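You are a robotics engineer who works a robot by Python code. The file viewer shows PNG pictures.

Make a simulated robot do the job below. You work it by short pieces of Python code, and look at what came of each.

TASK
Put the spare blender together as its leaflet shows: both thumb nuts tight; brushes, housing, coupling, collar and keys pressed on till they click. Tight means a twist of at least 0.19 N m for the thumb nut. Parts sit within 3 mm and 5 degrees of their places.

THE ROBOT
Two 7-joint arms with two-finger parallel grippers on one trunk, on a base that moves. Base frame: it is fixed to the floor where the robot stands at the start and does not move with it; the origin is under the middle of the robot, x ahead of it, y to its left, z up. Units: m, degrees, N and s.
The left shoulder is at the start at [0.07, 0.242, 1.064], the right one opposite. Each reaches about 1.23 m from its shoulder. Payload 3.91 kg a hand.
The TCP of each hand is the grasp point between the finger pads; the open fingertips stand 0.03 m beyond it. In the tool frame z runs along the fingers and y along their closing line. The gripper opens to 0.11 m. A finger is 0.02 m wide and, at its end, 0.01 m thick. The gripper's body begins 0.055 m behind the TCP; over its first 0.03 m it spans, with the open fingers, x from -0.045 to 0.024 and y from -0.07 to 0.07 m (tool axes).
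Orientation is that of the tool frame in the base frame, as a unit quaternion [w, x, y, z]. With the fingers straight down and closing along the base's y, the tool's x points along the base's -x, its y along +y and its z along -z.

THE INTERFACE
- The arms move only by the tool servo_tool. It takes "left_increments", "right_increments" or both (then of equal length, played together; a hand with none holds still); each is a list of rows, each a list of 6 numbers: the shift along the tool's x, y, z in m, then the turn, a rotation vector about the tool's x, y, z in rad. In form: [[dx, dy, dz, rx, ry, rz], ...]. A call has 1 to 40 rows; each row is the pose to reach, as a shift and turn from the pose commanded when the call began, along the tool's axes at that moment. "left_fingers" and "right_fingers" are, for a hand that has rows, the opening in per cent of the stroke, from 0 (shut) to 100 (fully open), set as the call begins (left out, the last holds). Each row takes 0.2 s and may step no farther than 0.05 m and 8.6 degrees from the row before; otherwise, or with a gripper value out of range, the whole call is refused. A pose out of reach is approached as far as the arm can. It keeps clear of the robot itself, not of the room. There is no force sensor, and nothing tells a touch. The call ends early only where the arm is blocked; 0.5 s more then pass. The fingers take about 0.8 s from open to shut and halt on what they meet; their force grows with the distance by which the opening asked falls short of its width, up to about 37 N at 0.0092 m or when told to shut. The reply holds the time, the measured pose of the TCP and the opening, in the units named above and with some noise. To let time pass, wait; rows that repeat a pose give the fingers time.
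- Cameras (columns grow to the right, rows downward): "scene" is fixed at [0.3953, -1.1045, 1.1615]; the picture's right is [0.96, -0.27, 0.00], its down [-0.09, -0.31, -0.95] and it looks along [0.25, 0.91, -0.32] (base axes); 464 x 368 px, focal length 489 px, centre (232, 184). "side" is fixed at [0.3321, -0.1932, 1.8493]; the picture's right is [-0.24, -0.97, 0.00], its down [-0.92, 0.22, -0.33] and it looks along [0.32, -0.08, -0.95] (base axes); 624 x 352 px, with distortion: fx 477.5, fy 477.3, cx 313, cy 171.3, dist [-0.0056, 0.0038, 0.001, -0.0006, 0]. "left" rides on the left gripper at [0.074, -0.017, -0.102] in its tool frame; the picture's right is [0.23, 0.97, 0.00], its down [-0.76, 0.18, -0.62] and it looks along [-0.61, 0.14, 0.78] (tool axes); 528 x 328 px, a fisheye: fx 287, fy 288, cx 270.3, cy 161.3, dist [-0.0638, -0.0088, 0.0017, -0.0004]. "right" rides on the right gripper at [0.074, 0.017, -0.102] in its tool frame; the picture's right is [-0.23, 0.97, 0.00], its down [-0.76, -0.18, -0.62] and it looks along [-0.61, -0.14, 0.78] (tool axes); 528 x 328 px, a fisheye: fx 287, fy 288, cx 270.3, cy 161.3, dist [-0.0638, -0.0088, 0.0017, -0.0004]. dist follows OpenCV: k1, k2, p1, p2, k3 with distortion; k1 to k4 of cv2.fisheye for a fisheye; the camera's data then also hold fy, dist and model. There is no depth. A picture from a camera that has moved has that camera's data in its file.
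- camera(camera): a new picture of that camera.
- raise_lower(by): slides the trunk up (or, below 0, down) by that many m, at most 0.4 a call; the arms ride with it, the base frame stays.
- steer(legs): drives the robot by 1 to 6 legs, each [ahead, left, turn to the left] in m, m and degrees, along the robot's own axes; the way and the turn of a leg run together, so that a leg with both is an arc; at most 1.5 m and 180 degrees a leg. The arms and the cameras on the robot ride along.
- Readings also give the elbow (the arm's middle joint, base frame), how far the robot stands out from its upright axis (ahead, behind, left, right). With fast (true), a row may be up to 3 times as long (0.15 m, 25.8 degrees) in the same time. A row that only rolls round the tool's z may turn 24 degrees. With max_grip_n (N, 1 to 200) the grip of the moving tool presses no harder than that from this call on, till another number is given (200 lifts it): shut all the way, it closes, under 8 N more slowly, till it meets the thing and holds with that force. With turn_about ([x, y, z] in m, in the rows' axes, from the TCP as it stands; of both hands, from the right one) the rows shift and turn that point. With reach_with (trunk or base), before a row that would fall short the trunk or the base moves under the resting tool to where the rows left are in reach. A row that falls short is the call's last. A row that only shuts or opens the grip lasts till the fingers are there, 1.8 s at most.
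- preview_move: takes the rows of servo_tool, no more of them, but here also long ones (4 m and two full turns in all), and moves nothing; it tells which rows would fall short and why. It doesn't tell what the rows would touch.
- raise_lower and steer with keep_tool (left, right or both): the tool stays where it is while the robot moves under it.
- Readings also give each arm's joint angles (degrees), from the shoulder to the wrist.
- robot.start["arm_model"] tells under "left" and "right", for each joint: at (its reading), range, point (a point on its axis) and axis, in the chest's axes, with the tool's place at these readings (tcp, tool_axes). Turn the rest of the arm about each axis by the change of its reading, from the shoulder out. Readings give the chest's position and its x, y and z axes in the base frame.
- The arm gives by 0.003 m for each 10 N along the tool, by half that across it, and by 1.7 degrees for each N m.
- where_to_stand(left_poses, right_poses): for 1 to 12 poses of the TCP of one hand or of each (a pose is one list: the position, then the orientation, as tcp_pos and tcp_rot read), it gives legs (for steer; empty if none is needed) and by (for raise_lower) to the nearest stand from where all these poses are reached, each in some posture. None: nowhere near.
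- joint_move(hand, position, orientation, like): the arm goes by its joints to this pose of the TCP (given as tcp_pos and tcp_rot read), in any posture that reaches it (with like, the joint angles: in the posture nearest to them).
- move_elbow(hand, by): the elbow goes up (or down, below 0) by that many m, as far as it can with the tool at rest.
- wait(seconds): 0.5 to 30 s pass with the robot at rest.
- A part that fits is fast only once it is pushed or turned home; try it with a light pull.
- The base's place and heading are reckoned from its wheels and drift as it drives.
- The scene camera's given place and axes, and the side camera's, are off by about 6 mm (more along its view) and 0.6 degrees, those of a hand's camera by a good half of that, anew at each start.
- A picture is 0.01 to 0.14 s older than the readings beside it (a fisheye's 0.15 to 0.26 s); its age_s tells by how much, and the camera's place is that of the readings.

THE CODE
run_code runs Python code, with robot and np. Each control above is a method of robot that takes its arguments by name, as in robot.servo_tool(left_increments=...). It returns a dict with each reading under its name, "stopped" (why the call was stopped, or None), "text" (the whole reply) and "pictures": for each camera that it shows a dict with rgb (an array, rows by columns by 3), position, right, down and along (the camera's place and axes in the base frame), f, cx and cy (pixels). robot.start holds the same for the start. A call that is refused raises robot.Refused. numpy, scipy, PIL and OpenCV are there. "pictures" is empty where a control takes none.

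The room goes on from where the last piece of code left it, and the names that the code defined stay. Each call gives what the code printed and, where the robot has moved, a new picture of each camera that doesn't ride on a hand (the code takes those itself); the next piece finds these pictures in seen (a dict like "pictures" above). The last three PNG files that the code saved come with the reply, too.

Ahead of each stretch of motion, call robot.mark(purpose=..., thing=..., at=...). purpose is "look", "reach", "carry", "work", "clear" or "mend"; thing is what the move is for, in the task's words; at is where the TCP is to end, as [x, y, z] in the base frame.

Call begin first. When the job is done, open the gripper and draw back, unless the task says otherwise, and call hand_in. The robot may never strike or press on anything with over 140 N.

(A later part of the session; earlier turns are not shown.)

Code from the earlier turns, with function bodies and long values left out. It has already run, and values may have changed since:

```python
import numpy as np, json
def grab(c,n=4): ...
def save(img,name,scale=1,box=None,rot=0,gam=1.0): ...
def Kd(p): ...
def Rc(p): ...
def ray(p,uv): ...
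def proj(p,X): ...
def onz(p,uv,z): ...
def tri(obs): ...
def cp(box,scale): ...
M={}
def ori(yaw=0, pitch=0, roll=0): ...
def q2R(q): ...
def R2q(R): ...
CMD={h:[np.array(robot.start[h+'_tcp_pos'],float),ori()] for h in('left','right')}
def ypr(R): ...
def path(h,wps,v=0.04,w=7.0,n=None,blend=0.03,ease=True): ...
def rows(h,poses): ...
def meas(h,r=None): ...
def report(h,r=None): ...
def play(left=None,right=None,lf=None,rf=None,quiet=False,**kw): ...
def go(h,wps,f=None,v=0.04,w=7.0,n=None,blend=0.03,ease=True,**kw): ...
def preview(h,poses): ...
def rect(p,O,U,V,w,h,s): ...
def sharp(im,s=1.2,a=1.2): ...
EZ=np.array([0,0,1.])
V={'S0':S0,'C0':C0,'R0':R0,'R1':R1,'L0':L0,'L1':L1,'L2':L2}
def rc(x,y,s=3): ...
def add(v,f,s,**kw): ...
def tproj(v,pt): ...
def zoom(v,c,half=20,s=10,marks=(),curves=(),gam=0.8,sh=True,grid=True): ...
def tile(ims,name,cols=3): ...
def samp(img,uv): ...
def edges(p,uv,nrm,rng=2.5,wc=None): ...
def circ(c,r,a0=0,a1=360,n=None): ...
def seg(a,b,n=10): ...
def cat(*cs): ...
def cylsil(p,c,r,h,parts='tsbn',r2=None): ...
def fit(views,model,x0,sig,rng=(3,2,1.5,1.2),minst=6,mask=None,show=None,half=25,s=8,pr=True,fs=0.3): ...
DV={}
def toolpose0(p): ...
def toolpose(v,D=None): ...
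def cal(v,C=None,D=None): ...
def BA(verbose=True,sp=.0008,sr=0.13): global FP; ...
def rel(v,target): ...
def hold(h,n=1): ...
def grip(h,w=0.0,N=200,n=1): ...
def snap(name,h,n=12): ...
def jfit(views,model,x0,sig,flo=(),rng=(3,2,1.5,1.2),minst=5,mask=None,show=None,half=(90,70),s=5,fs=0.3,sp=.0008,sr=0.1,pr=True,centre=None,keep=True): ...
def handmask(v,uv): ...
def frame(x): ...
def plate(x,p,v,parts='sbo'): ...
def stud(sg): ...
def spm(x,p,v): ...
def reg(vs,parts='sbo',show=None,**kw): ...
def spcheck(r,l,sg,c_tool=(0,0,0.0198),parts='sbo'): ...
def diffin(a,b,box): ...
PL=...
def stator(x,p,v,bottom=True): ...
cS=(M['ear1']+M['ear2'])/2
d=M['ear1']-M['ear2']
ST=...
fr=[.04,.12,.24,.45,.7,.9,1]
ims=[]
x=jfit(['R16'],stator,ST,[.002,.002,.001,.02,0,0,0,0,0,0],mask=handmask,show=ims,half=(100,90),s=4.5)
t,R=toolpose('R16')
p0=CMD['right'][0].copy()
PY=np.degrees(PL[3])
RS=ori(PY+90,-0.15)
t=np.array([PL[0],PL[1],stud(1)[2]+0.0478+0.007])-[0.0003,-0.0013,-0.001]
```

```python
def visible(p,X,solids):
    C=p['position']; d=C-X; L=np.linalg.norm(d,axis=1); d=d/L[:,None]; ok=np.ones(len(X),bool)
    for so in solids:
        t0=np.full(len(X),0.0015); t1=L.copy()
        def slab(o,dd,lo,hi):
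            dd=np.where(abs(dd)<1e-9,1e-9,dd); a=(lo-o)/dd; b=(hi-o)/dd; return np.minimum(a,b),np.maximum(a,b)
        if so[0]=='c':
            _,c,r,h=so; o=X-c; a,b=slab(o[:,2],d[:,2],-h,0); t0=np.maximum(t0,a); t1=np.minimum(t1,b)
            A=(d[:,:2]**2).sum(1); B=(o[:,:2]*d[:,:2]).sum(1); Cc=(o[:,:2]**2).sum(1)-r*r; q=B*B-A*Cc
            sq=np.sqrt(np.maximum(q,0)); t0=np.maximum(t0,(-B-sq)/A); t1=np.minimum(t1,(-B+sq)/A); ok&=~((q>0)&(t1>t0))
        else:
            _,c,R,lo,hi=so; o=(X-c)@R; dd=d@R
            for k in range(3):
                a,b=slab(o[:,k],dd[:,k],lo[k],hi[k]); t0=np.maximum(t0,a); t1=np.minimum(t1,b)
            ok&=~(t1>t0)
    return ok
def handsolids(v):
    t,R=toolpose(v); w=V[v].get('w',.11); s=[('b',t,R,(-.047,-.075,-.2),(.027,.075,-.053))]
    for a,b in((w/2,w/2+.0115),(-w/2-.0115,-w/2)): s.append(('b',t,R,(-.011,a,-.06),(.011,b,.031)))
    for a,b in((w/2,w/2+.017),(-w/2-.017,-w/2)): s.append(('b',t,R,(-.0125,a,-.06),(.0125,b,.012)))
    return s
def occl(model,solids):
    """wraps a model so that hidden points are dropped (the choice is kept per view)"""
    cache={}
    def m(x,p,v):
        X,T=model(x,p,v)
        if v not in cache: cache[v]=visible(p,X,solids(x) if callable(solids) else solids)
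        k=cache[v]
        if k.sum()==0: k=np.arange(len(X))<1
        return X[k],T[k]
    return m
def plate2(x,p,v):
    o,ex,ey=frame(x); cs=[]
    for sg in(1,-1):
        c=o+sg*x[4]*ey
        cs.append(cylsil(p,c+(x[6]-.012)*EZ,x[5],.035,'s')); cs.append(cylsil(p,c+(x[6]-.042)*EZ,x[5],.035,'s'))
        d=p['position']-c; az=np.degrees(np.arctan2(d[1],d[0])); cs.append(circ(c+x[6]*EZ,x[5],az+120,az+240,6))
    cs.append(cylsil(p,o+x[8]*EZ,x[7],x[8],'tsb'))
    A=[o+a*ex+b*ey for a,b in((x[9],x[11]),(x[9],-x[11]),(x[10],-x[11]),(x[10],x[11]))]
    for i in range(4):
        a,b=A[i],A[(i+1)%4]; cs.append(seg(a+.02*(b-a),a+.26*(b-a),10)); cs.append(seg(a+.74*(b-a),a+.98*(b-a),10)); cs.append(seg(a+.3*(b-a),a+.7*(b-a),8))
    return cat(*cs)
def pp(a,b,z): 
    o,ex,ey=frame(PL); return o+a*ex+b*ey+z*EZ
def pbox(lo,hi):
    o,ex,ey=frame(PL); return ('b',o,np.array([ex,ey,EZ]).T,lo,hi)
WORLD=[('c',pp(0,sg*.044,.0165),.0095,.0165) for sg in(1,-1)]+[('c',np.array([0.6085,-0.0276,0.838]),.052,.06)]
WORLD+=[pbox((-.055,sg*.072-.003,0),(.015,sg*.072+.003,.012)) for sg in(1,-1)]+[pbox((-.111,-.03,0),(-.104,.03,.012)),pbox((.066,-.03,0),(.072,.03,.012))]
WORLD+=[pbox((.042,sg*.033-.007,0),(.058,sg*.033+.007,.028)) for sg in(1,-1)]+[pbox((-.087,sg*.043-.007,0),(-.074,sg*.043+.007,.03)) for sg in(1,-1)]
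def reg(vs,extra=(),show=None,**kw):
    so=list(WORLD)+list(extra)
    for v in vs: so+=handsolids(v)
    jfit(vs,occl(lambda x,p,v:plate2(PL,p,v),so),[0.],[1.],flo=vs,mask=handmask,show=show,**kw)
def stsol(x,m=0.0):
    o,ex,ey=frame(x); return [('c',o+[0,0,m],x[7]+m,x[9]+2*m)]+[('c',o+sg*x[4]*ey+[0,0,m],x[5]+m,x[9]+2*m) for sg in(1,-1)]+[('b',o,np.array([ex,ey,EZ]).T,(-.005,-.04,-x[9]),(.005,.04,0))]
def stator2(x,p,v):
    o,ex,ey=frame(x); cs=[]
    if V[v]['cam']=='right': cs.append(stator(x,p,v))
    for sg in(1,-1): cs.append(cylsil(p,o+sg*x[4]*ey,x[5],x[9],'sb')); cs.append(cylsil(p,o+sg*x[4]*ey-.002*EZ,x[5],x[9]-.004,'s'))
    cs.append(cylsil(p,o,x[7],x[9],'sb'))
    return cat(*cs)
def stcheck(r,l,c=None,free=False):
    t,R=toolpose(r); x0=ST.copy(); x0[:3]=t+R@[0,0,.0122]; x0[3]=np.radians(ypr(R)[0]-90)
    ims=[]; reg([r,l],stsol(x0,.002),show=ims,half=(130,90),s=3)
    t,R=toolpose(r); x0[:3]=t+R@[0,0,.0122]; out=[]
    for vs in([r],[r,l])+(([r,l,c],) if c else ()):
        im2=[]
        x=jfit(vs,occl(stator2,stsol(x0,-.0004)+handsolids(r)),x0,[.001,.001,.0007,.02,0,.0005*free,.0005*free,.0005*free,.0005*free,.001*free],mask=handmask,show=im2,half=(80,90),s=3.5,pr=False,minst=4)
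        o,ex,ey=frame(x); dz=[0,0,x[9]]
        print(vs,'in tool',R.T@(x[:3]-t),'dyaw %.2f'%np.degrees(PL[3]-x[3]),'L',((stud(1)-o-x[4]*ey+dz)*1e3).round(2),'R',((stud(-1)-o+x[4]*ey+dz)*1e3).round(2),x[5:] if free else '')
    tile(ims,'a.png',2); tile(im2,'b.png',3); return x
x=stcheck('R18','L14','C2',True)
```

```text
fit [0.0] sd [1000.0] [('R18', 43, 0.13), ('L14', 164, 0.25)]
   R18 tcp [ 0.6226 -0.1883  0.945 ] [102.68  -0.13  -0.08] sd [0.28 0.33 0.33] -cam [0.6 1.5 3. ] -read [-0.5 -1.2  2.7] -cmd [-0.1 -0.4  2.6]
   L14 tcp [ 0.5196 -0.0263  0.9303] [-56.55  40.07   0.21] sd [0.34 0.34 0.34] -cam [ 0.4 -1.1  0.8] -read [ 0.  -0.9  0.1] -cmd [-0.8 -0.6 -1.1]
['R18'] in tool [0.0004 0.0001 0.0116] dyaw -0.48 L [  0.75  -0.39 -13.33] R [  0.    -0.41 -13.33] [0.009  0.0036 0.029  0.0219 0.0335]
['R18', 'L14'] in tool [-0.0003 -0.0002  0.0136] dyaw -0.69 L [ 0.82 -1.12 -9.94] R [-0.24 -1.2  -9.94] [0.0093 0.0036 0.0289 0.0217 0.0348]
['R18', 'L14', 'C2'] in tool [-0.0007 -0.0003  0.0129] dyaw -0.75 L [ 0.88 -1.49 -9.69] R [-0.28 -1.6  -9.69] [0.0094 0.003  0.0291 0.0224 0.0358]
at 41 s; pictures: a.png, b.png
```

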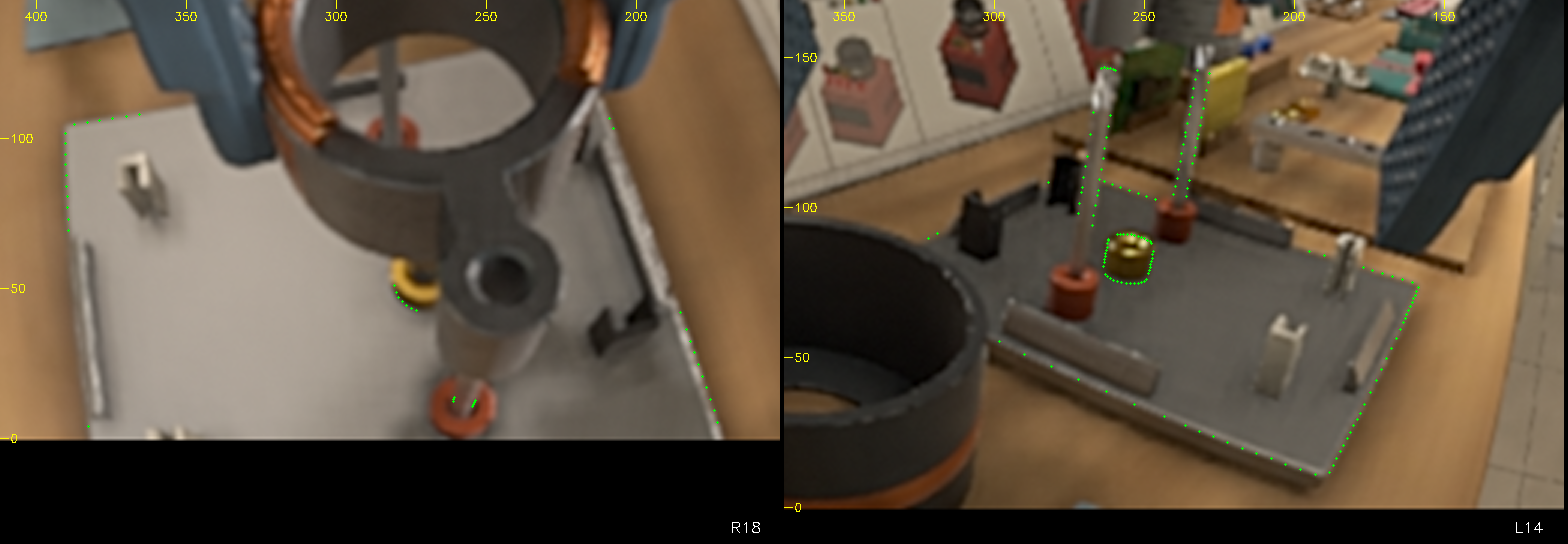

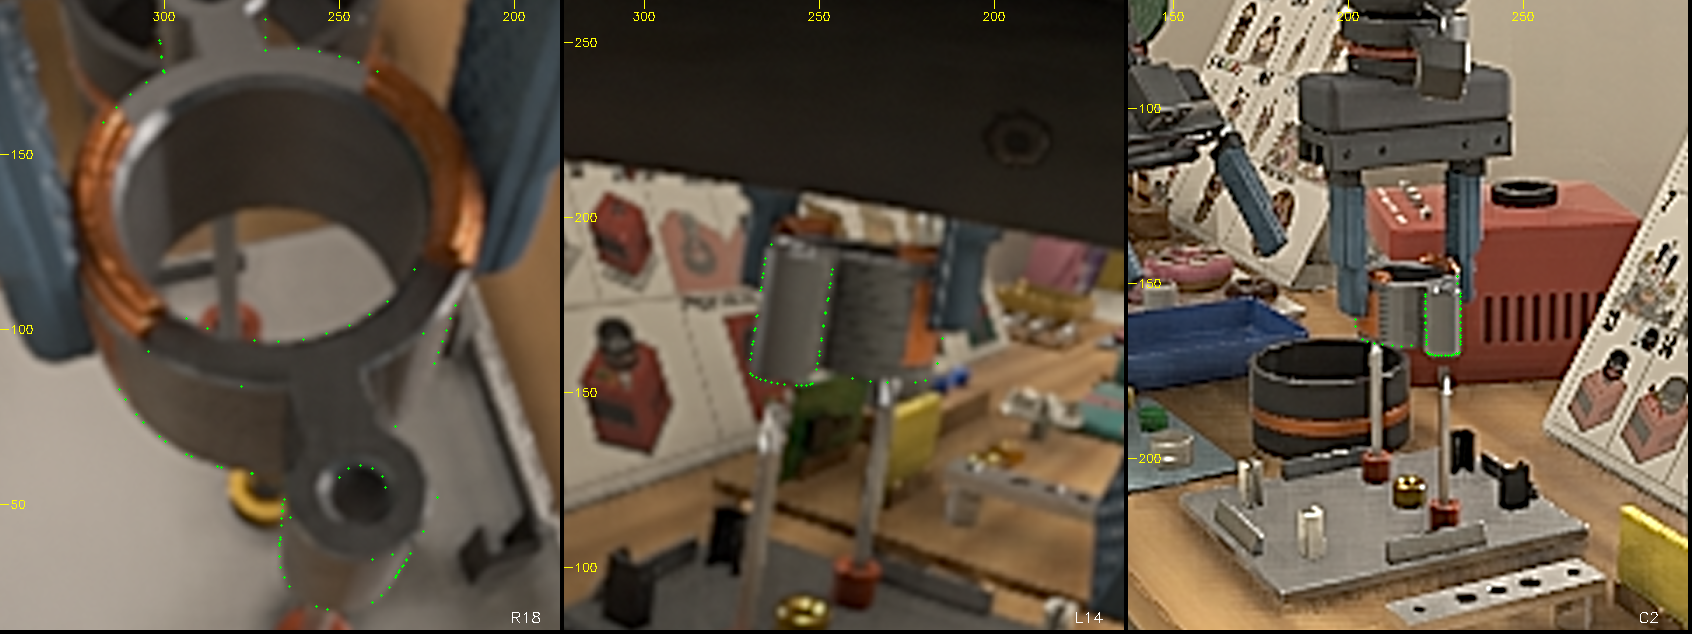

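```python
def spacers(p,v):
    cs=[]
    for sg in(1,-1):
        c=pp(0,sg*PL[4],.016); cs.append(cylsil(p,c,.0087,.016,'tsb'))
    return cat(*cs)
def stsol2(x,m):
    o,ex,ey=frame(x); s=[('c',o+sg*x[4]*ey+[0,0,m],x[5]+m,x[9]+2*m) for sg in(1,-1)]+[('b',o,np.array([ex,ey,EZ]).T,(-.005,a,-x[9]),(.005,b,0)) for a,b in((-.04,-.025),(.025,.04))]
    for a in np.radians(np.arange(0,360,8)): s.append(('c',o+.0253*np.array([np.cos(a),np.sin(a),0])+[0,0,m],.0036+m,x[9]+2*m))
    return s
def stcheck(r,l,c=None,free=False):
    t,R=toolpose0(r); t=(t+V[r]['meas'][0])/2; x0=ST.copy(); x0[:3]=t+R@[0,0,.0122]; x0[3]=np.radians(ypr(R)[0]-90+.5); DV.pop(r,None)
    hs=handsolids(r)+handsolids(l); W=[w for w in WORLD[2:]]
    m1=occl(stator2,stsol2(x0,-.0006)+hs); m2=occl(lambda x,p,v:cat(plate2(PL,p,v),spacers(p,v)),stsol2(x0,.0012)+hs+W+[('c',pp(0,sg*.044,.0155),.008,.0155) for sg in(1,-1)])
    im2=[]; vs=[r,l]+([c] if c else [])
    x=jfit(vs,lambda x,p,v:cat(m1(x,p,v),m2(x,p,v)),x0,[.002,.002,.002,.02,0,.0005*free,.0005*free,.0005*free,.0005*free,.001*free],flo=[r,l],mask=handmask,show=im2,half=(110,105),s=3.5,minst=4)
    o,ex,ey=frame(x); dz=[0,0,x[9]]; t,R=toolpose(r)
    print('in tool',R.T@(x[:3]-t),'dyaw %.2f'%np.degrees(PL[3]-x[3]),'L',((stud(1)-o-x[4]*ey+dz)*1e3).round(2),'R',((stud(-1)-o+x[4]*ey+dz)*1e3).round(2))
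    tile(im2[:2],'a.png',2); return x
x=stcheck('R18','L14',None,True)
x=stcheck('R18','L14','C2',True)
```

```text
fit [0.623, -0.18784, 0.93038, 0.23271, 0.04408, 0.0093, 0.00361, 0.02902, 0.0217, 0.03403] sd [0.15, 0.23, 0.37, 2.68, 0.08, 0.11, 0.13, 0.09, 0.4] [('R18', 236, 0.18), ('L14', 309, 0.29)]
   R18 tcp [ 0.6229 -0.1882  0.9443] [102.59  -0.12  -0.08] sd [0.18 0.25 0.33] -cam [0.9 1.6 2.2] -read [-0.2 -1.1  2. ] -cmd [ 0.1 -0.3  1.8]
   L14 tcp [ 0.5197 -0.0262  0.9302] [-56.46  40.02   0.09] sd [0.33 0.31 0.31] -cam [ 0.5 -1.   0.7] -read [ 0.1 -0.8  0. ] -cmd [-0.7 -0.6 -1.2]
in tool [-0.0004 -0.0001  0.0139] dyaw -0.72 L [ 0.63 -1.29 -9.68] R [-0.48 -1.39 -9.68]
fit [0.62277, -0.18774, 0.93013, 0.23064, 0.04408, 0.00946, 0.00355, 0.02902, 0.02174, 0.03412] sd [0.12, 0.22, 0.37, 2.56, 0.08, 0.1, 0.12, 0.09, 0.38] [('R18', 231, 0.17), ('L14', 307, 0.28), ('C2', 327, 0.25)]
   R18 tcp [ 0.6227 -0.1883  0.9443] [102.54  -0.12  -0.16] sd [0.14 0.24 0.33] -cam [0.7 1.5 2.2] -read [-0.4 -1.2  2. ] -cmd [-0.1 -0.4  1.8]
   L14 tcp [ 0.5198 -0.0264  0.9299] [-56.44  40.05   0.06] sd [0.33 0.3  0.3 ] -cam [ 0.6 -1.2  0.4] -read [ 0.2 -1.  -0.3] -cmd [-0.6 -0.7 -1.5]
in tool [-0.0005 -0.0001  0.0141] dyaw -0.60 L [ 0.77 -1.41 -9.34] R [-0.17 -1.46 -9.34]
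at 41 s; pictures: a.png
```

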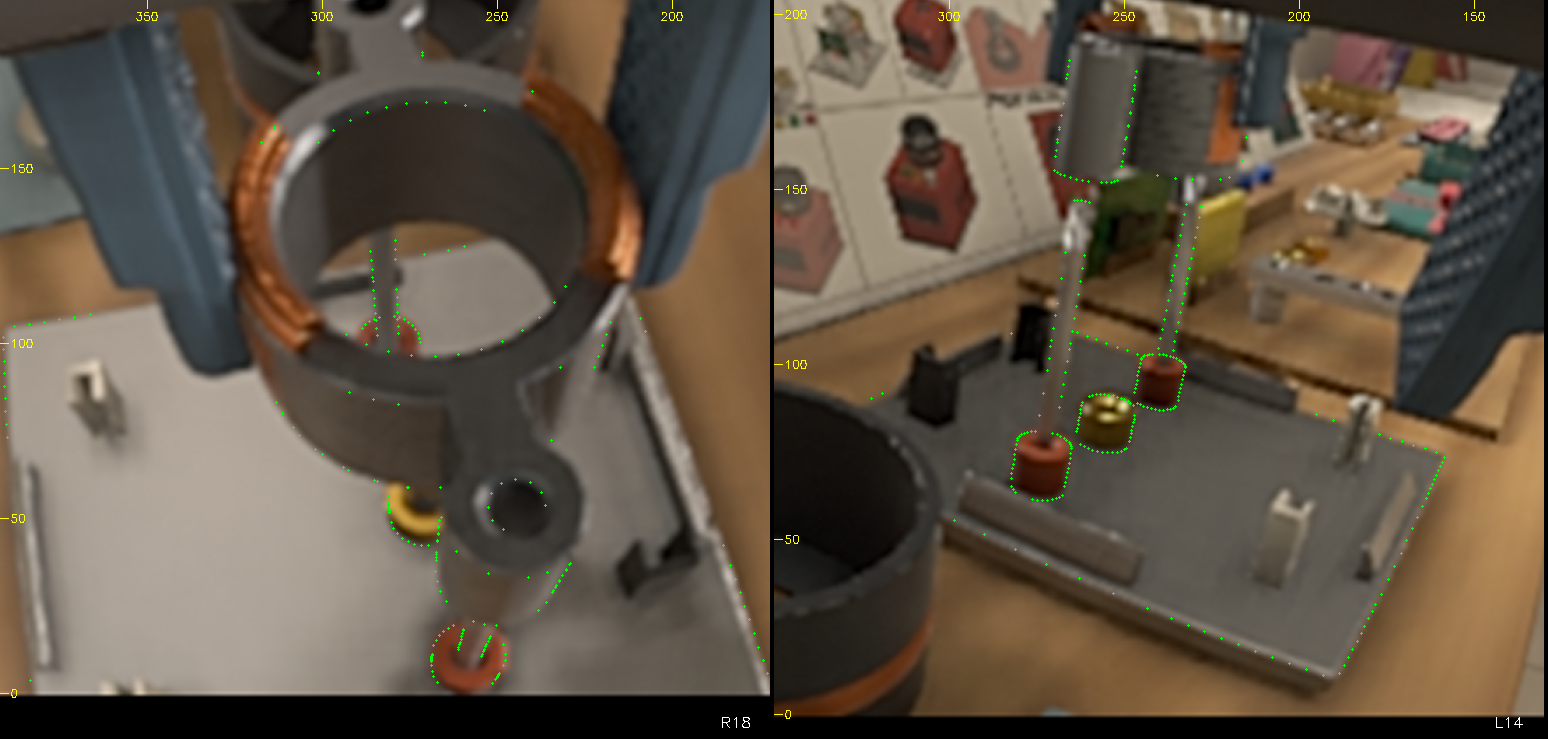

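```python
ST[5:]=x[5:]
RS=ori(PY+90-0.65,-0.1)
go('right',[(CMD['right'][0]+[0.0002,-0.0011,-0.0068],RS)],n=2,ease=False)
snap('R19','right'); snap('L15','left'); snap('C3','scene',8)
x=stcheck('R19','L15','C3')
```

```text
right t=41.7 pos [ 0.623  -0.1889  0.9347] err mm [ 0.   0.1 -1. ] ypr [102.02  -0.16   0.02] rerr [-0.06  0.    0.06] w 0.0562 q [-49.1, 135.8, 49.3, 124.7, 108.6, -67.1, -35.6] 
R19 cam-tcp [ 0.6236 -0.1908  0.9338] [102.04   0.01  -0.02] read [ 0.623  -0.1889  0.9347] [102.02  -0.16   0.02]
L15 cam-tcp [ 0.5193 -0.0251  0.9292] [-56.58  40.11   0.21] read [ 0.5197 -0.0252  0.9299] [-56.45  40.03   0.12]
fit [0.6234, -0.18977, 0.92278, 0.22369, 0.04408, 0.00946, 0.00355, 0.02902, 0.02174, 0.03412] sd [0.12, 0.2, 0.19, 2.25] [('R19', 222, 0.22), ('L15', 294, 0.3), ('C3', 318, 0.24)]
   R19 tcp [ 0.6234 -0.1903  0.9369] [102.    -0.07   0.03] sd [0.14 0.22 0.23] -cam [-0.2  0.4  3.1] -read [ 0.4 -1.4  2.2] -cmd [ 0.4 -1.4  1.2]
   L15 tcp [ 0.5203 -0.0268  0.9292] [-56.41  40.1    0.03] sd [0.34 0.31 0.34] -cam [ 1.  -1.8  0. ] -read [ 0.6 -1.6 -0.7] -cmd [-0.1 -1.2 -2.2]
in tool [-0.0006 -0.0002  0.0141] dyaw -0.21 L [-0.15  0.55 -1.99] R [-0.49  0.64 -1.99]
at 42 s; pictures: scene, side, a.png
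```

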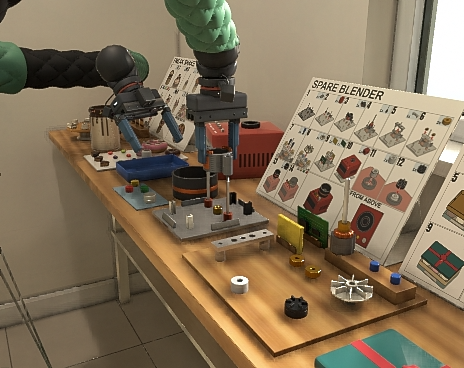

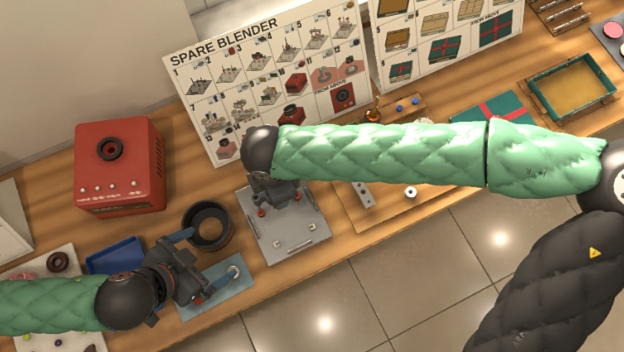

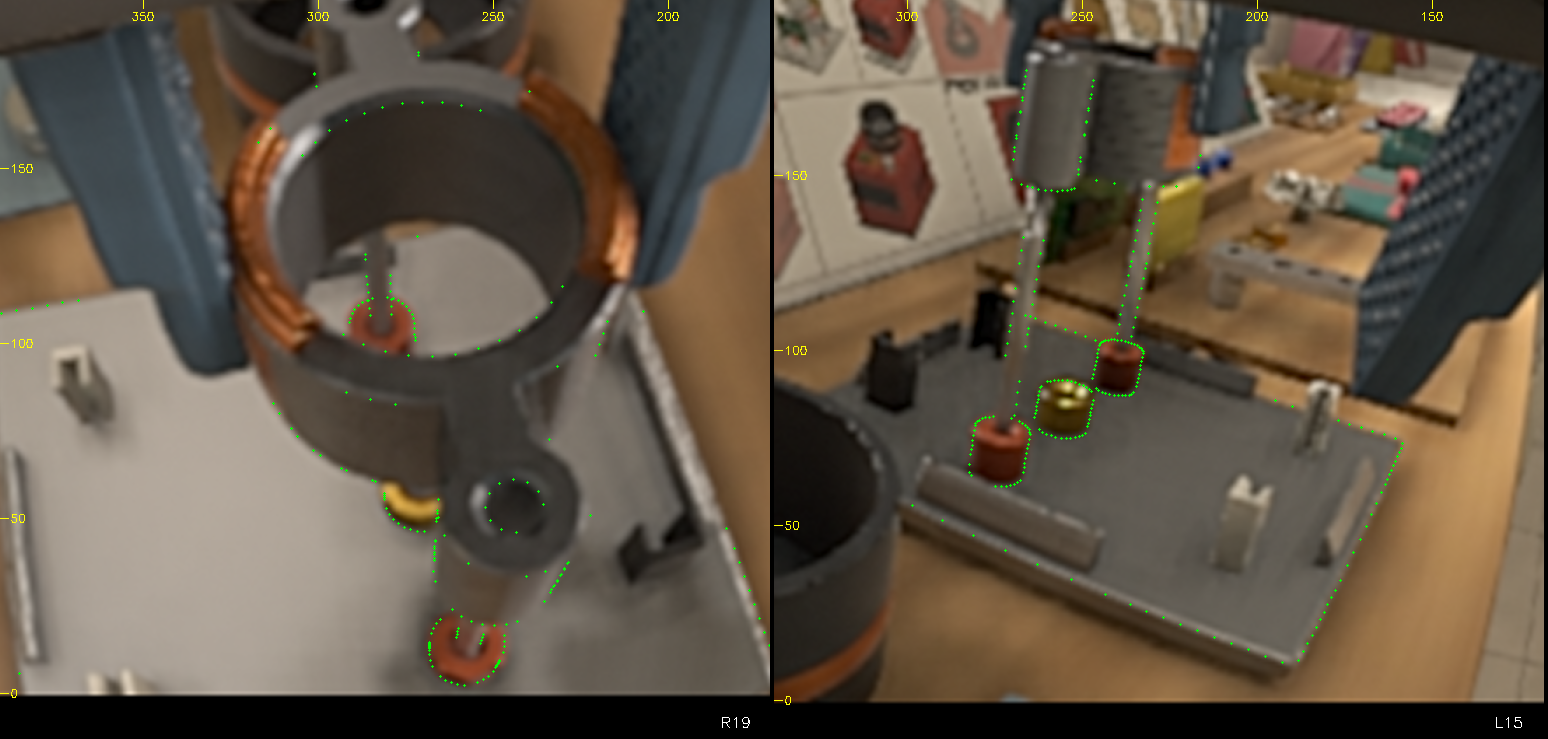

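```python
RS=ori(PY+90-0.8,-0.1)
go('right',[(CMD['right'][0]+[-0.0003,0.0005,-0.008],RS)],n=3,ease=False)
snap('R20','right'); snap('L16','left'); snap('C4','scene',8)
x=stcheck('R20','L16','C4'); print(diffin('R19','R20',(225,35,265,70)))
```

```text
right t=42.8 pos [ 0.6236 -0.1887  0.9274] err mm [ 0.9 -0.2 -0.3] ypr [102.09  -0.16   0.02] rerr [-0.06  0.    0.28] w 0.0562 q [-49.6, 136.1, 48.9, 124.7, 107.9, -66.4, -35.3] 
R20 cam-tcp [ 0.6232 -0.19    0.9263] [102.15  -0.1   -0.05] read [ 0.6236 -0.1887  0.9274] [102.09  -0.16   0.02]
L16 cam-tcp [ 0.5191 -0.0251  0.9292] [-56.59  40.12   0.22] read [ 0.5195 -0.0253  0.93  ] [-56.45  40.03   0.12]
fit [0.62261, -0.18964, 0.91452, 0.21919, 0.04408, 0.00946, 0.00355, 0.02902, 0.02174, 0.03412] sd [0.12, 0.19, 0.17, 2.06] [('R20', 211, 0.17), ('L16', 298, 0.26), ('C4', 314, 0.26)]
   R20 tcp [ 0.6225 -0.1899  0.9279] [102.04  -0.14   0.03] sd [0.14 0.21 0.22] -cam [-0.6  0.1  1.7] -read [-1.1 -1.2  0.5] -cmd [-0.1 -1.4  0.3]
   L16 tcp [ 0.5198 -0.0266  0.9296] [-56.39  40.07   0.02] sd [0.33 0.31 0.33] -cam [ 0.7 -1.6  0.3] -read [ 0.3 -1.3 -0.4] -cmd [-0.6 -1.  -1.9]
in tool [-0.0003 -0.0001  0.0134] dyaw 0.05 L [0.44 0.38 6.27] R [0.48 0.55 6.27]
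(array([-0.1619, -0.2138], dtype=float32), 0.9585212748623866)
at 43 s; pictures: scene, side, a.png
```

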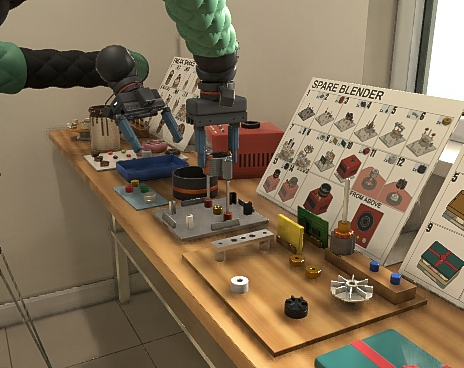

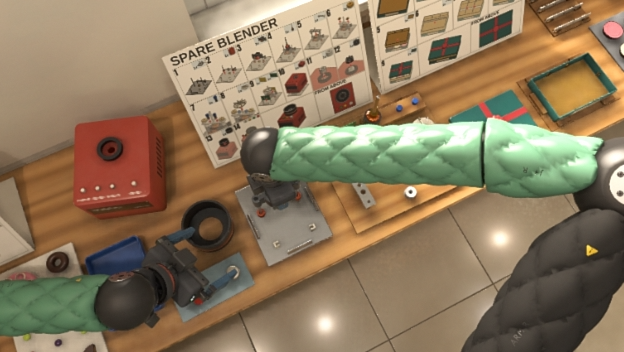

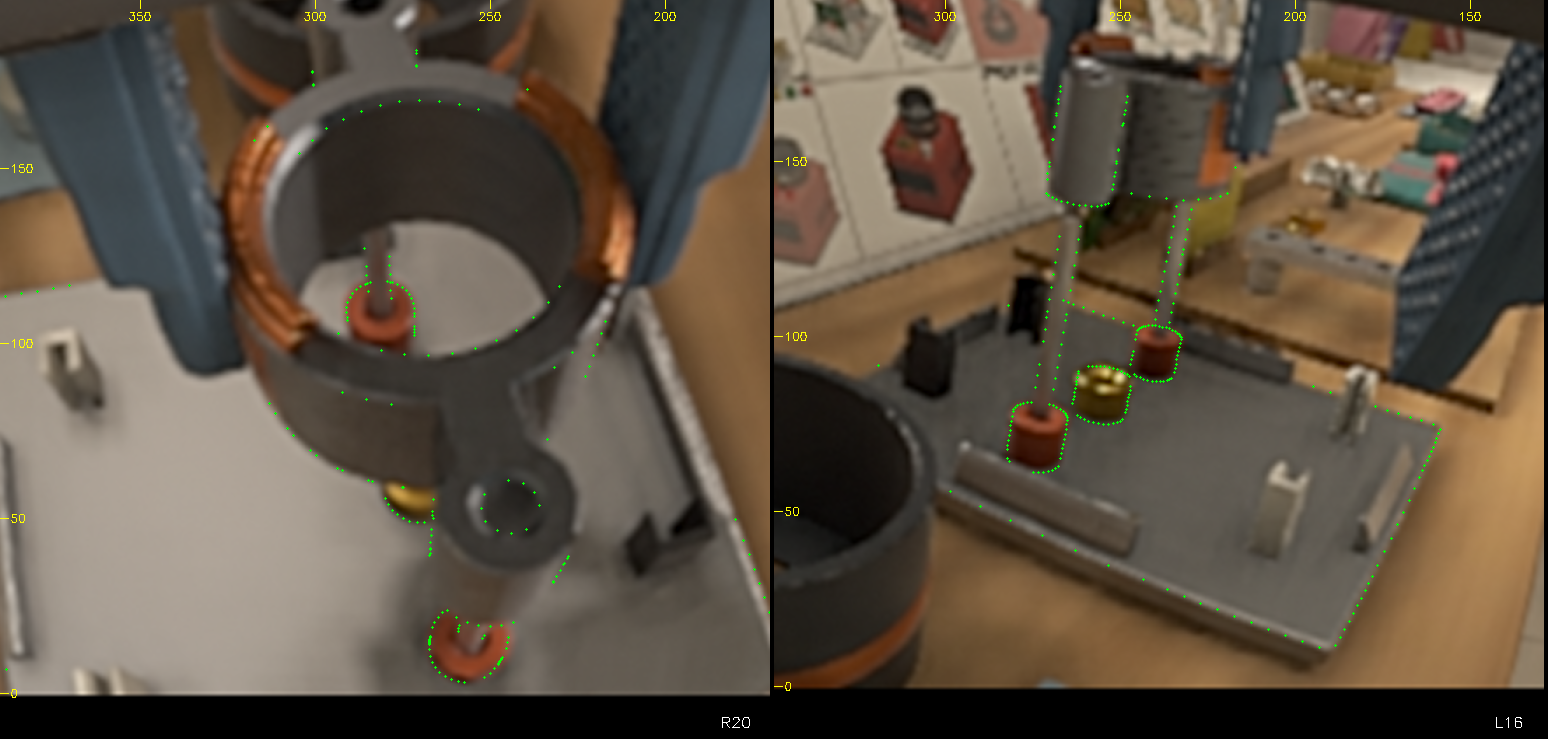

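```python
t=CMD['right'][0]+[0.0001,0.0004,-0.0728]
robot.mark(purpose='carry',thing='stator',at=list(t))
go('right',[(t,RS)],v=0.011)
snap('R21','right'); snap('L17','left'); snap('C5','scene',8)
x=stcheck('R21','L17','C5'); print(diffin('R19','R21',(215,75,320,175)))
```

```text
right t=44.8 pos [ 0.6231 -0.1878  0.8543] err mm [ 0.3  0.3 -0.6] ypr [101.7   -0.07   0.09] rerr [ 0.01  0.09 -0.12] w 0.0562 q [-54.8, 137.5, 45.9, 125.0, 101.6, -61.2, -32.0] 
R21 cam-tcp [ 0.6227 -0.188   0.8545] [101.73   0.08   0.04] read [ 0.6231 -0.1878  0.8543] [101.7   -0.07   0.09]
L17 cam-tcp [ 0.519  -0.0252  0.9294] [-56.62  40.13   0.24] read [ 0.5194 -0.0254  0.9301] [-56.66  40.14   0.25]
fit [0.62257, -0.18919, 0.84333, 0.21594, 0.04408, 0.00946, 0.00355, 0.02902, 0.02174, 0.03412] sd [0.09, 0.12, 0.19, 2.17] [('R21', 183, 0.21), ('L17', 180, 0.26), ('C5', 188, 0.33)]
   R21 tcp [ 0.6227 -0.1892  0.8556] [101.74  -0.1    0.01] sd [0.09 0.1  0.14] -cam [ 0.  -1.2  1.1] -read [-0.4 -1.4  1.3] -cmd [-0.1 -1.1  0.8]
   L17 tcp [ 0.5198 -0.0267  0.9297] [-56.54  40.07   0.14] sd [0.35 0.32 0.34] -cam [ 0.8 -1.5  0.3] -read [ 0.4 -1.3 -0.4] -cmd [-0.6 -1.  -1.7]
in tool [-0.0001  0.0001  0.0123] dyaw 0.24 L [ 0.34 -0.1  77.45] R [ 0.66  0.13 77.45]
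(array([0.6482, 0.5928], dtype=float32), 0.5737645700252723)
at 45 s; pictures: scene, side, a.png
```

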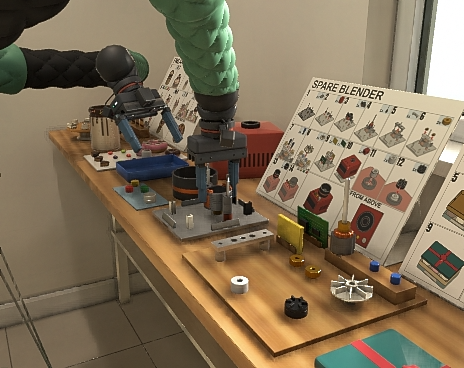

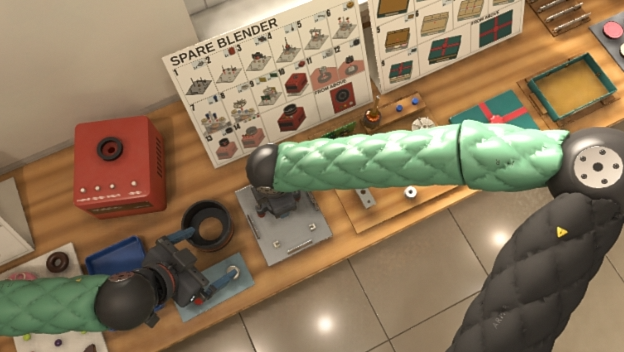

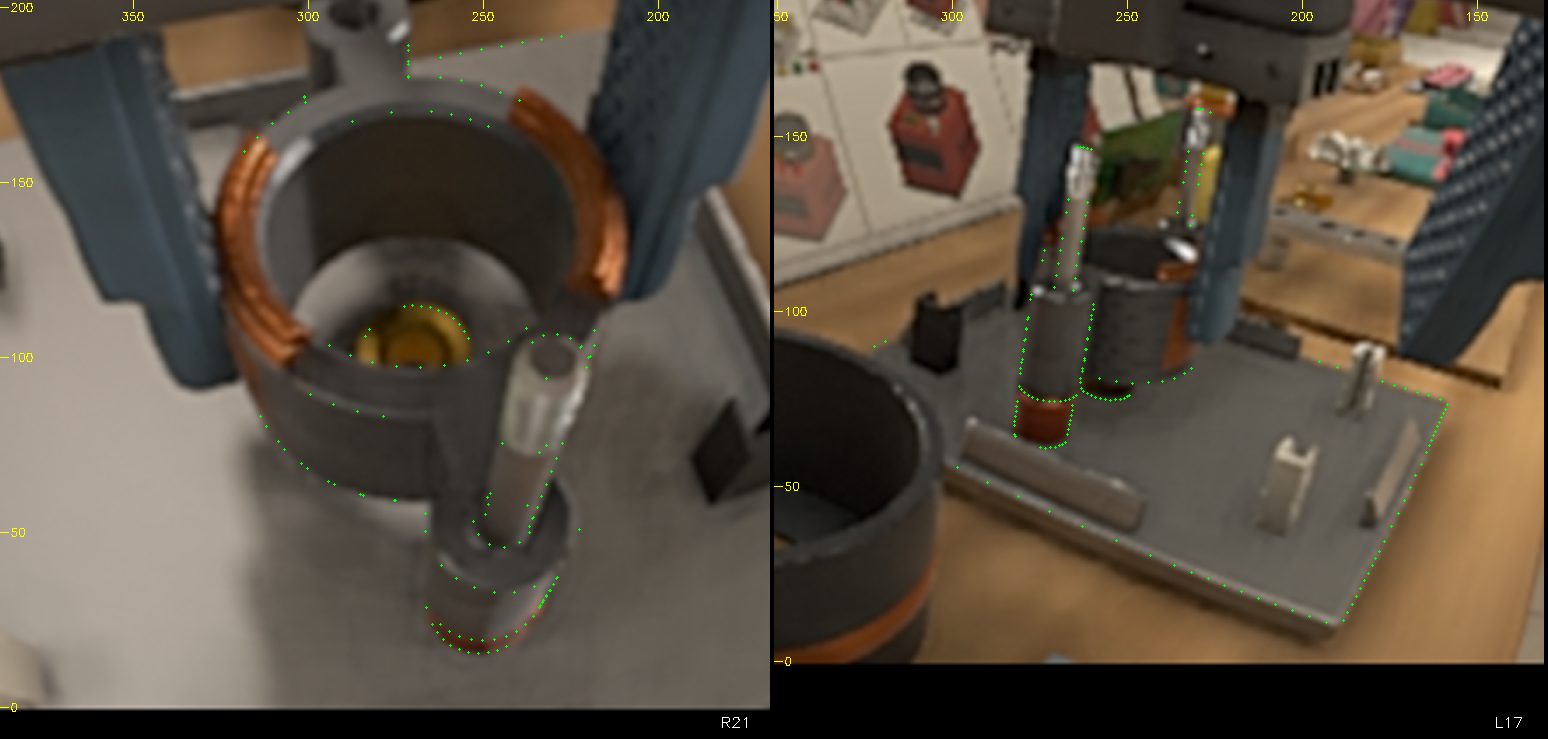

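```python
# x: axis xy, tip z, shaft r, commutator top z, r, core top z, r, core bottom z
def rotor(x,p,v):
    c=lambda z:np.array([x[0],x[1],z])
    return cat(cylsil(p,c(x[2]),x[3],(x[2]-x[4])*.5,'s'),cylsil(p,c((x[2]+x[4])/2),x[3],(x[2]-x[4])*.4,'s'),cylsil(p,c(x[2]),x[3],0.01,'t'),cylsil(p,c(x[4]),x[5],.010,'tsn'),cylsil(p,c(x[6]),x[7],x[6]-x[8],'snb'))
ims=[]
RO=jfit(['R15','R5','C0','S0'],rotor,[.7704,-.4465,.932,.003,.866,.009,.843,.018,.811],[.002,.002,.002,.001,.003,.002,.003,.002,.003],mask=handmask,show=ims,half=(75,80),s=4.5,rng=(4,3,2,1.5))
tile(ims[:3],'a.png',3)
# bridge x: top centre, yaw (long axis = ey), hole spacing, brush spacing, half length, half width, hole r's
def bridge(x,p,v):
    o,ex,ey=frame(x); cs=[circ(o,x[10],n=10)]
    for sg in(1,-1):
        cs+= [circ(o+sg*x[4]*ey,x[8],n=10),circ(o+sg*x[5]*ey,x[9],n=12)]
        cs+= [seg(o+sg*x[7]*ex-.95*x[6]*ey,o+sg*x[7]*ex+.95*x[6]*ey,20),seg(o+sg*x[6]*ey-.85*x[7]*ex,o+sg*x[6]*ey+.85*x[7]*ex,6)]
    return cat(*cs)
d=M['bh5']-M['bh1']; ims=[]
BR=jfit(['R15','R5','R1','R2','C0','S0'],bridge,np.r_[M['bh3'],np.arctan2(d[1],d[0])+np.pi/2,.044,.018,.057,.0125,.003,.005,.0035],[.002,.002,.002,.02,.001,.001,.002,.002,.001,.001,.001],mask=handmask,show=ims,half=(75,75),s=4)
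tile(ims[:4],'b.png',4); print(np.degrees(BR[3]))
```

```text
fit [0.76985, -0.44651, 0.93249, 0.00397, 0.86383, 0.00969, 0.84446, 0.01971, 0.80877] sd [0.09, 0.07, 0.14, 0.07, 0.22, 0.1, 0.28, 0.11, 0.29] [('R15', 96, 0.27), ('R5', 107, 0.38), ('C0', 121, 0.33), ('S0', 113, 0.3)]
fit [0.62109, -0.37461, 0.81732, 1.81583, 0.04398, 0.01797, 0.05531, 0.01337, 0.00295, 0.00529, 0.00382] sd [0.06, 0.06, 0.06, 1.51, 0.1, 0.1, 0.09, 0.07, 0.07, 0.07, 0.11] [('R15', 49, 0.21), ('R5', 105, 0.12), ('R1', 106, 0.08), ('R2', 106, 0.15), ('C0', 105, 0.1), ('S0', 106, 0.1)]
104.03927945090675
at 45 s; pictures: none, as the robot has not moved
```

```python
import os
print(os.getcwd(), [(f,os.path.getmtime(f),os.path.getsize(f)) for f in os.listdir('.') if f.endswith('png')][-10:], len(ims))
```

```text
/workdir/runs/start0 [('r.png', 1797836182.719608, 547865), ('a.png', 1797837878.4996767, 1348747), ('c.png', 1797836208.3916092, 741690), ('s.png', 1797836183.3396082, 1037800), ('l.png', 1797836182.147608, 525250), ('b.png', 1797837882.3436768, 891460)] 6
at 45 s; pictures: none, as the robot has not moved
```

View /workdir/runs/start0/a.png

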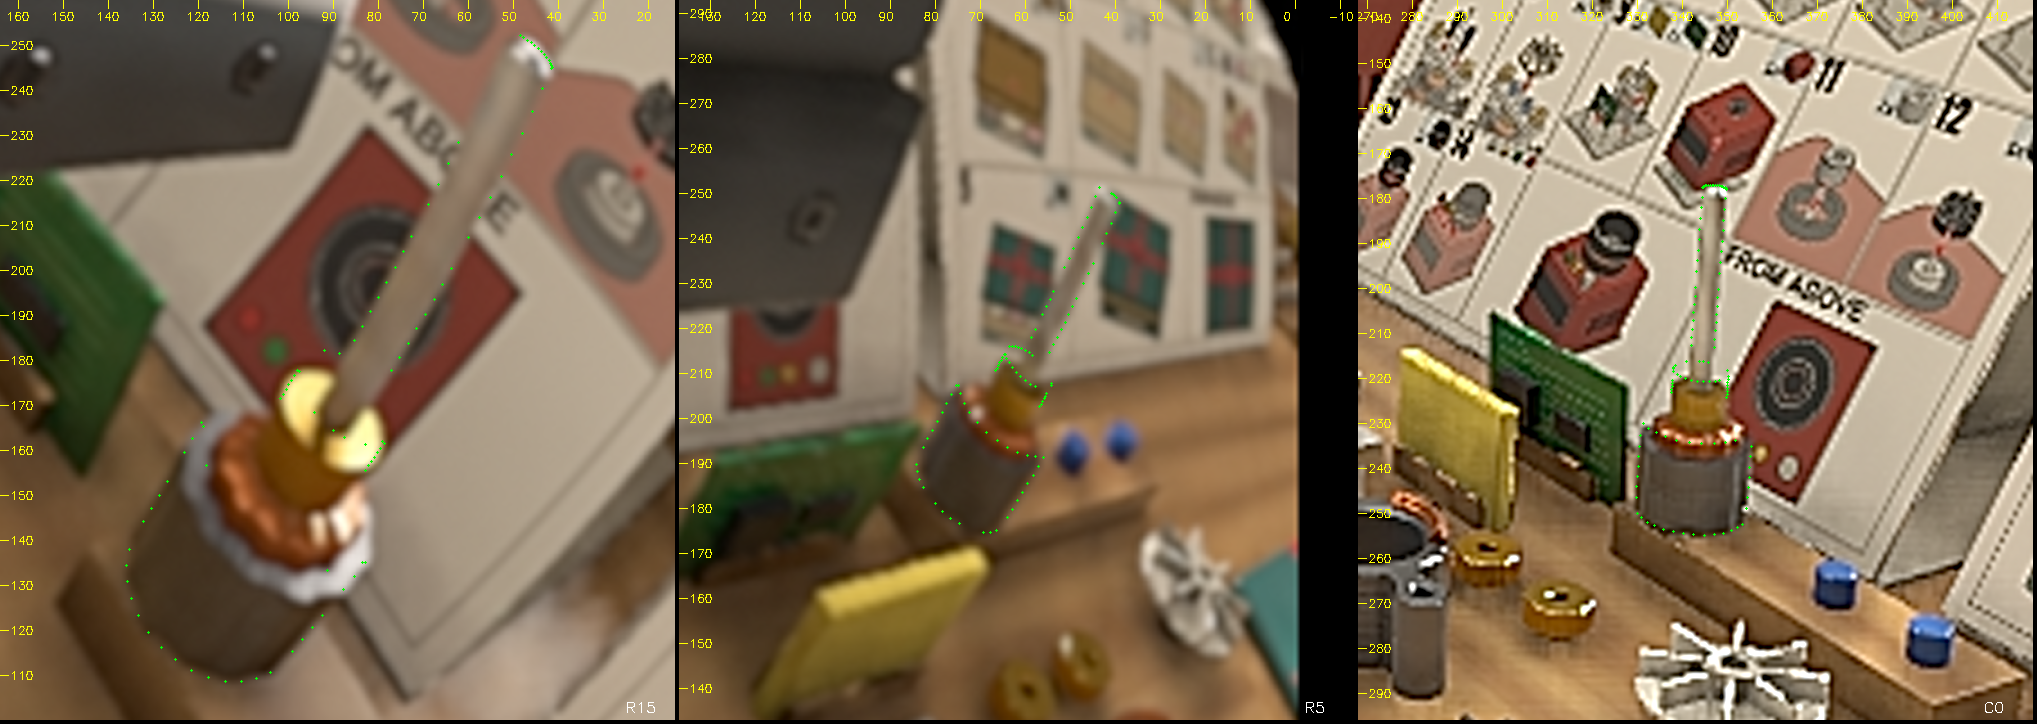

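```python
go('right',[(CMD['right'][0]+[0,0,-0.0015],RS)],n=1)
p0=CMD['right'][0].copy()
robot.mark(purpose='clear',thing='stator',at=list(p0+[0,0,0.08]))
grip('right',0.068,200)
RD=ori(PY,0.0)
t=np.array([RO[0],RO[1],0.90])-[0.0005,-0.0015,-0.0005]
robot.mark(purpose='reach',thing='rotor',at=list(t))
ps=path('right',[(p0+[0,0,0.085],RS),((0.70,-0.33,0.985),ori(55)),(t+[0,0,0.075],RD)],blend=0.025,v=0.04,w=8)
preview('right',ps)
play(right=ps)
snap('R22','right'); snap('L18','left')
ims=[]
x=jfit(['R22'],rotor,RO,[.002,.002,0,0,0,0,0,0,0],mask=handmask,show=ims,half=(75,80),s=4.5,rng=(4,3,2,1.5))
tt,R=toolpose('R22'); print('rotor - tcp',x[:2]-tt[:2])
ims.append(zoom('L18',(245,110),(75,80),4.5)); tile(ims,'a.png',2)
save(sharp(V['R22']['rgb']),'b.png',3,rot=180,gam=0.8)
```

```text
right t=45.3 pos [ 0.6232 -0.1879  0.8542] err mm [0.4 0.2 0.8] ypr [101.77   0.25   0.06] rerr [ 0.33  0.13 -0.04] w 0.0562 q [-54.8, 137.4, 45.9, 124.9, 101.6, -61.1, -32.1] 
right t=46.8 pos [ 0.6231 -0.1882  0.8505] err mm [ 0.3 -0.1 -2.9] ypr [101.61  -0.2    0.43] rerr [-0.19  0.4  -0.2 ] w 0.0683 q [-55.0, 137.8, 45.7, 124.8, 101.5, -61.2, -32.0] 
every row is in reach
right t=50.8 pos [ 0.7703 -0.4449  0.9738] err mm [ 0.9  0.1 -1.7] ypr [12.63 -0.01 -0.11] rerr [-0.11 -0.01  0.02] w 0.0683 q [-42.1, 127.9, 34.7, 100.0, 115.0, -72.5, 17.6] 
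R22 cam-tcp [ 0.7696 -0.445   0.9725] [12.71  0.05  0.02] read [ 0.7703 -0.4449  0.9738] [12.63 -0.01 -0.11]
L18 cam-tcp [ 0.5192 -0.0253  0.9292] [-56.59  40.1    0.22] read [ 0.5196 -0.0255  0.9299] [-56.62  40.19   0.13]
fit [0.76835, -0.44507, 0.93249, 0.00397, 0.86383, 0.00969, 0.84446, 0.01971, 0.80877] sd [0.12, 0.08] [('R22', 123, 0.28)]
rotor - tcp [-0.0013 -0.    ]
at 51 s; pictures: scene, side, a.png, b.png
```

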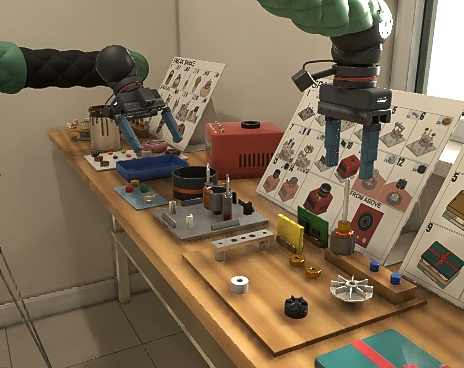

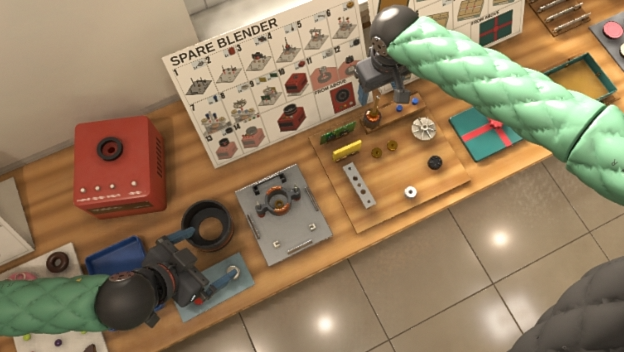

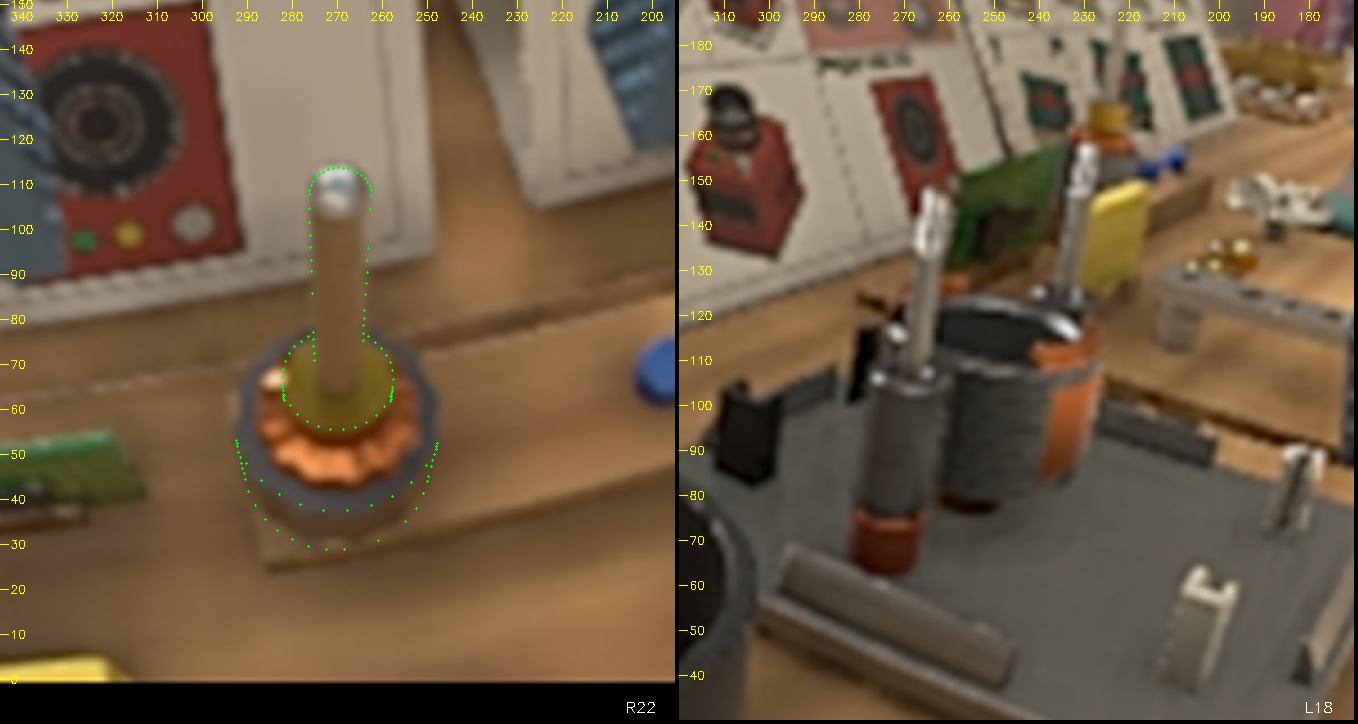

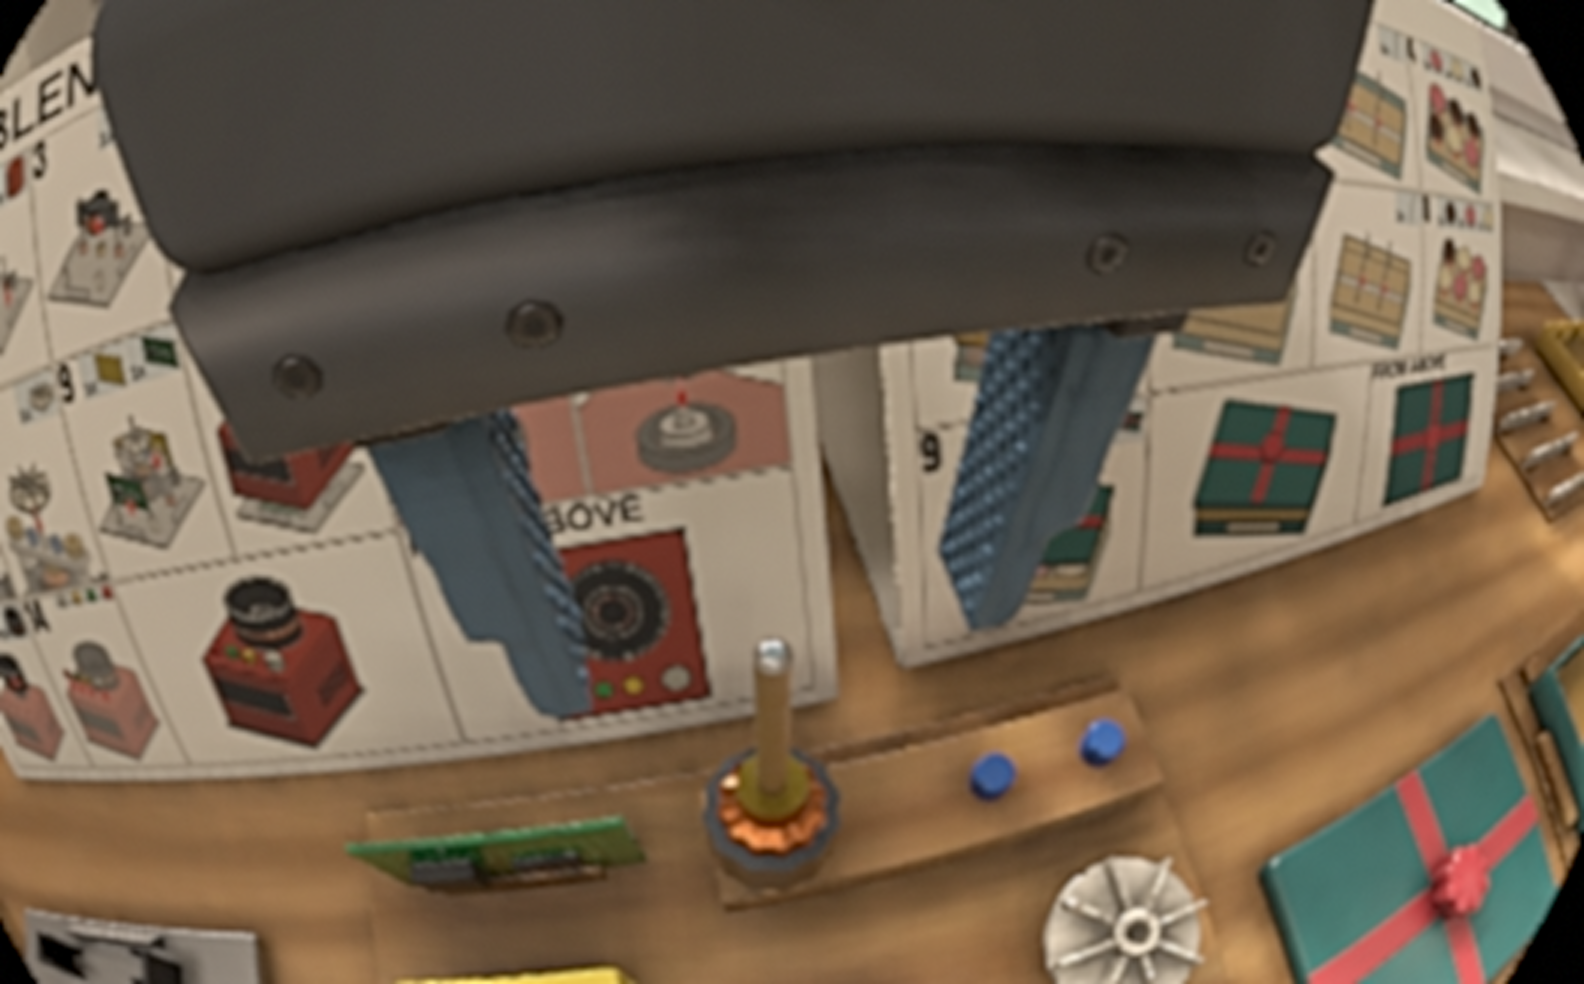

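```python
t=CMD['right'][0]+[-0.001,0,-0.074]
go('right',[(t,RD)],f=0.022,v=0.022)
snap('R23','right')
ims=[]
x=jfit(['R23'],rotor,RO,[.002,.002,0,0,0,0,0,0,0],mask=handmask,show=ims,half=(75,80),s=5,rng=(4,3,2,1.5))
tt,R=toolpose('R23'); print('rotor - tcp',x[:2]-tt[:2])
tile(ims,'a.png',1)
```

```text
right t=52.2 pos [ 0.768  -0.4457  0.901 ] err mm [-0.4 -0.7 -0.5] ypr [12.74 -0.09  0.24] rerr [0.22 0.14 0.13] w 0.0221 q [-46.8, 127.9, 33.1, 101.0, 112.3, -66.5, 18.8] 
R23 cam-tcp [ 0.7692 -0.4457  0.8998] [12.79  0.03  0.1 ] read [ 0.768  -0.4457  0.901 ] [12.74 -0.09  0.24]
fit [0.77016, -0.44563, 0.93249, 0.00397, 0.86383, 0.00969, 0.84446, 0.01971, 0.80877] sd [0.2, 0.05] [('R23', 67, 0.26)]
rotor - tcp [0.0009 0.0001]
at 52 s; pictures: scene, side, a.png
```

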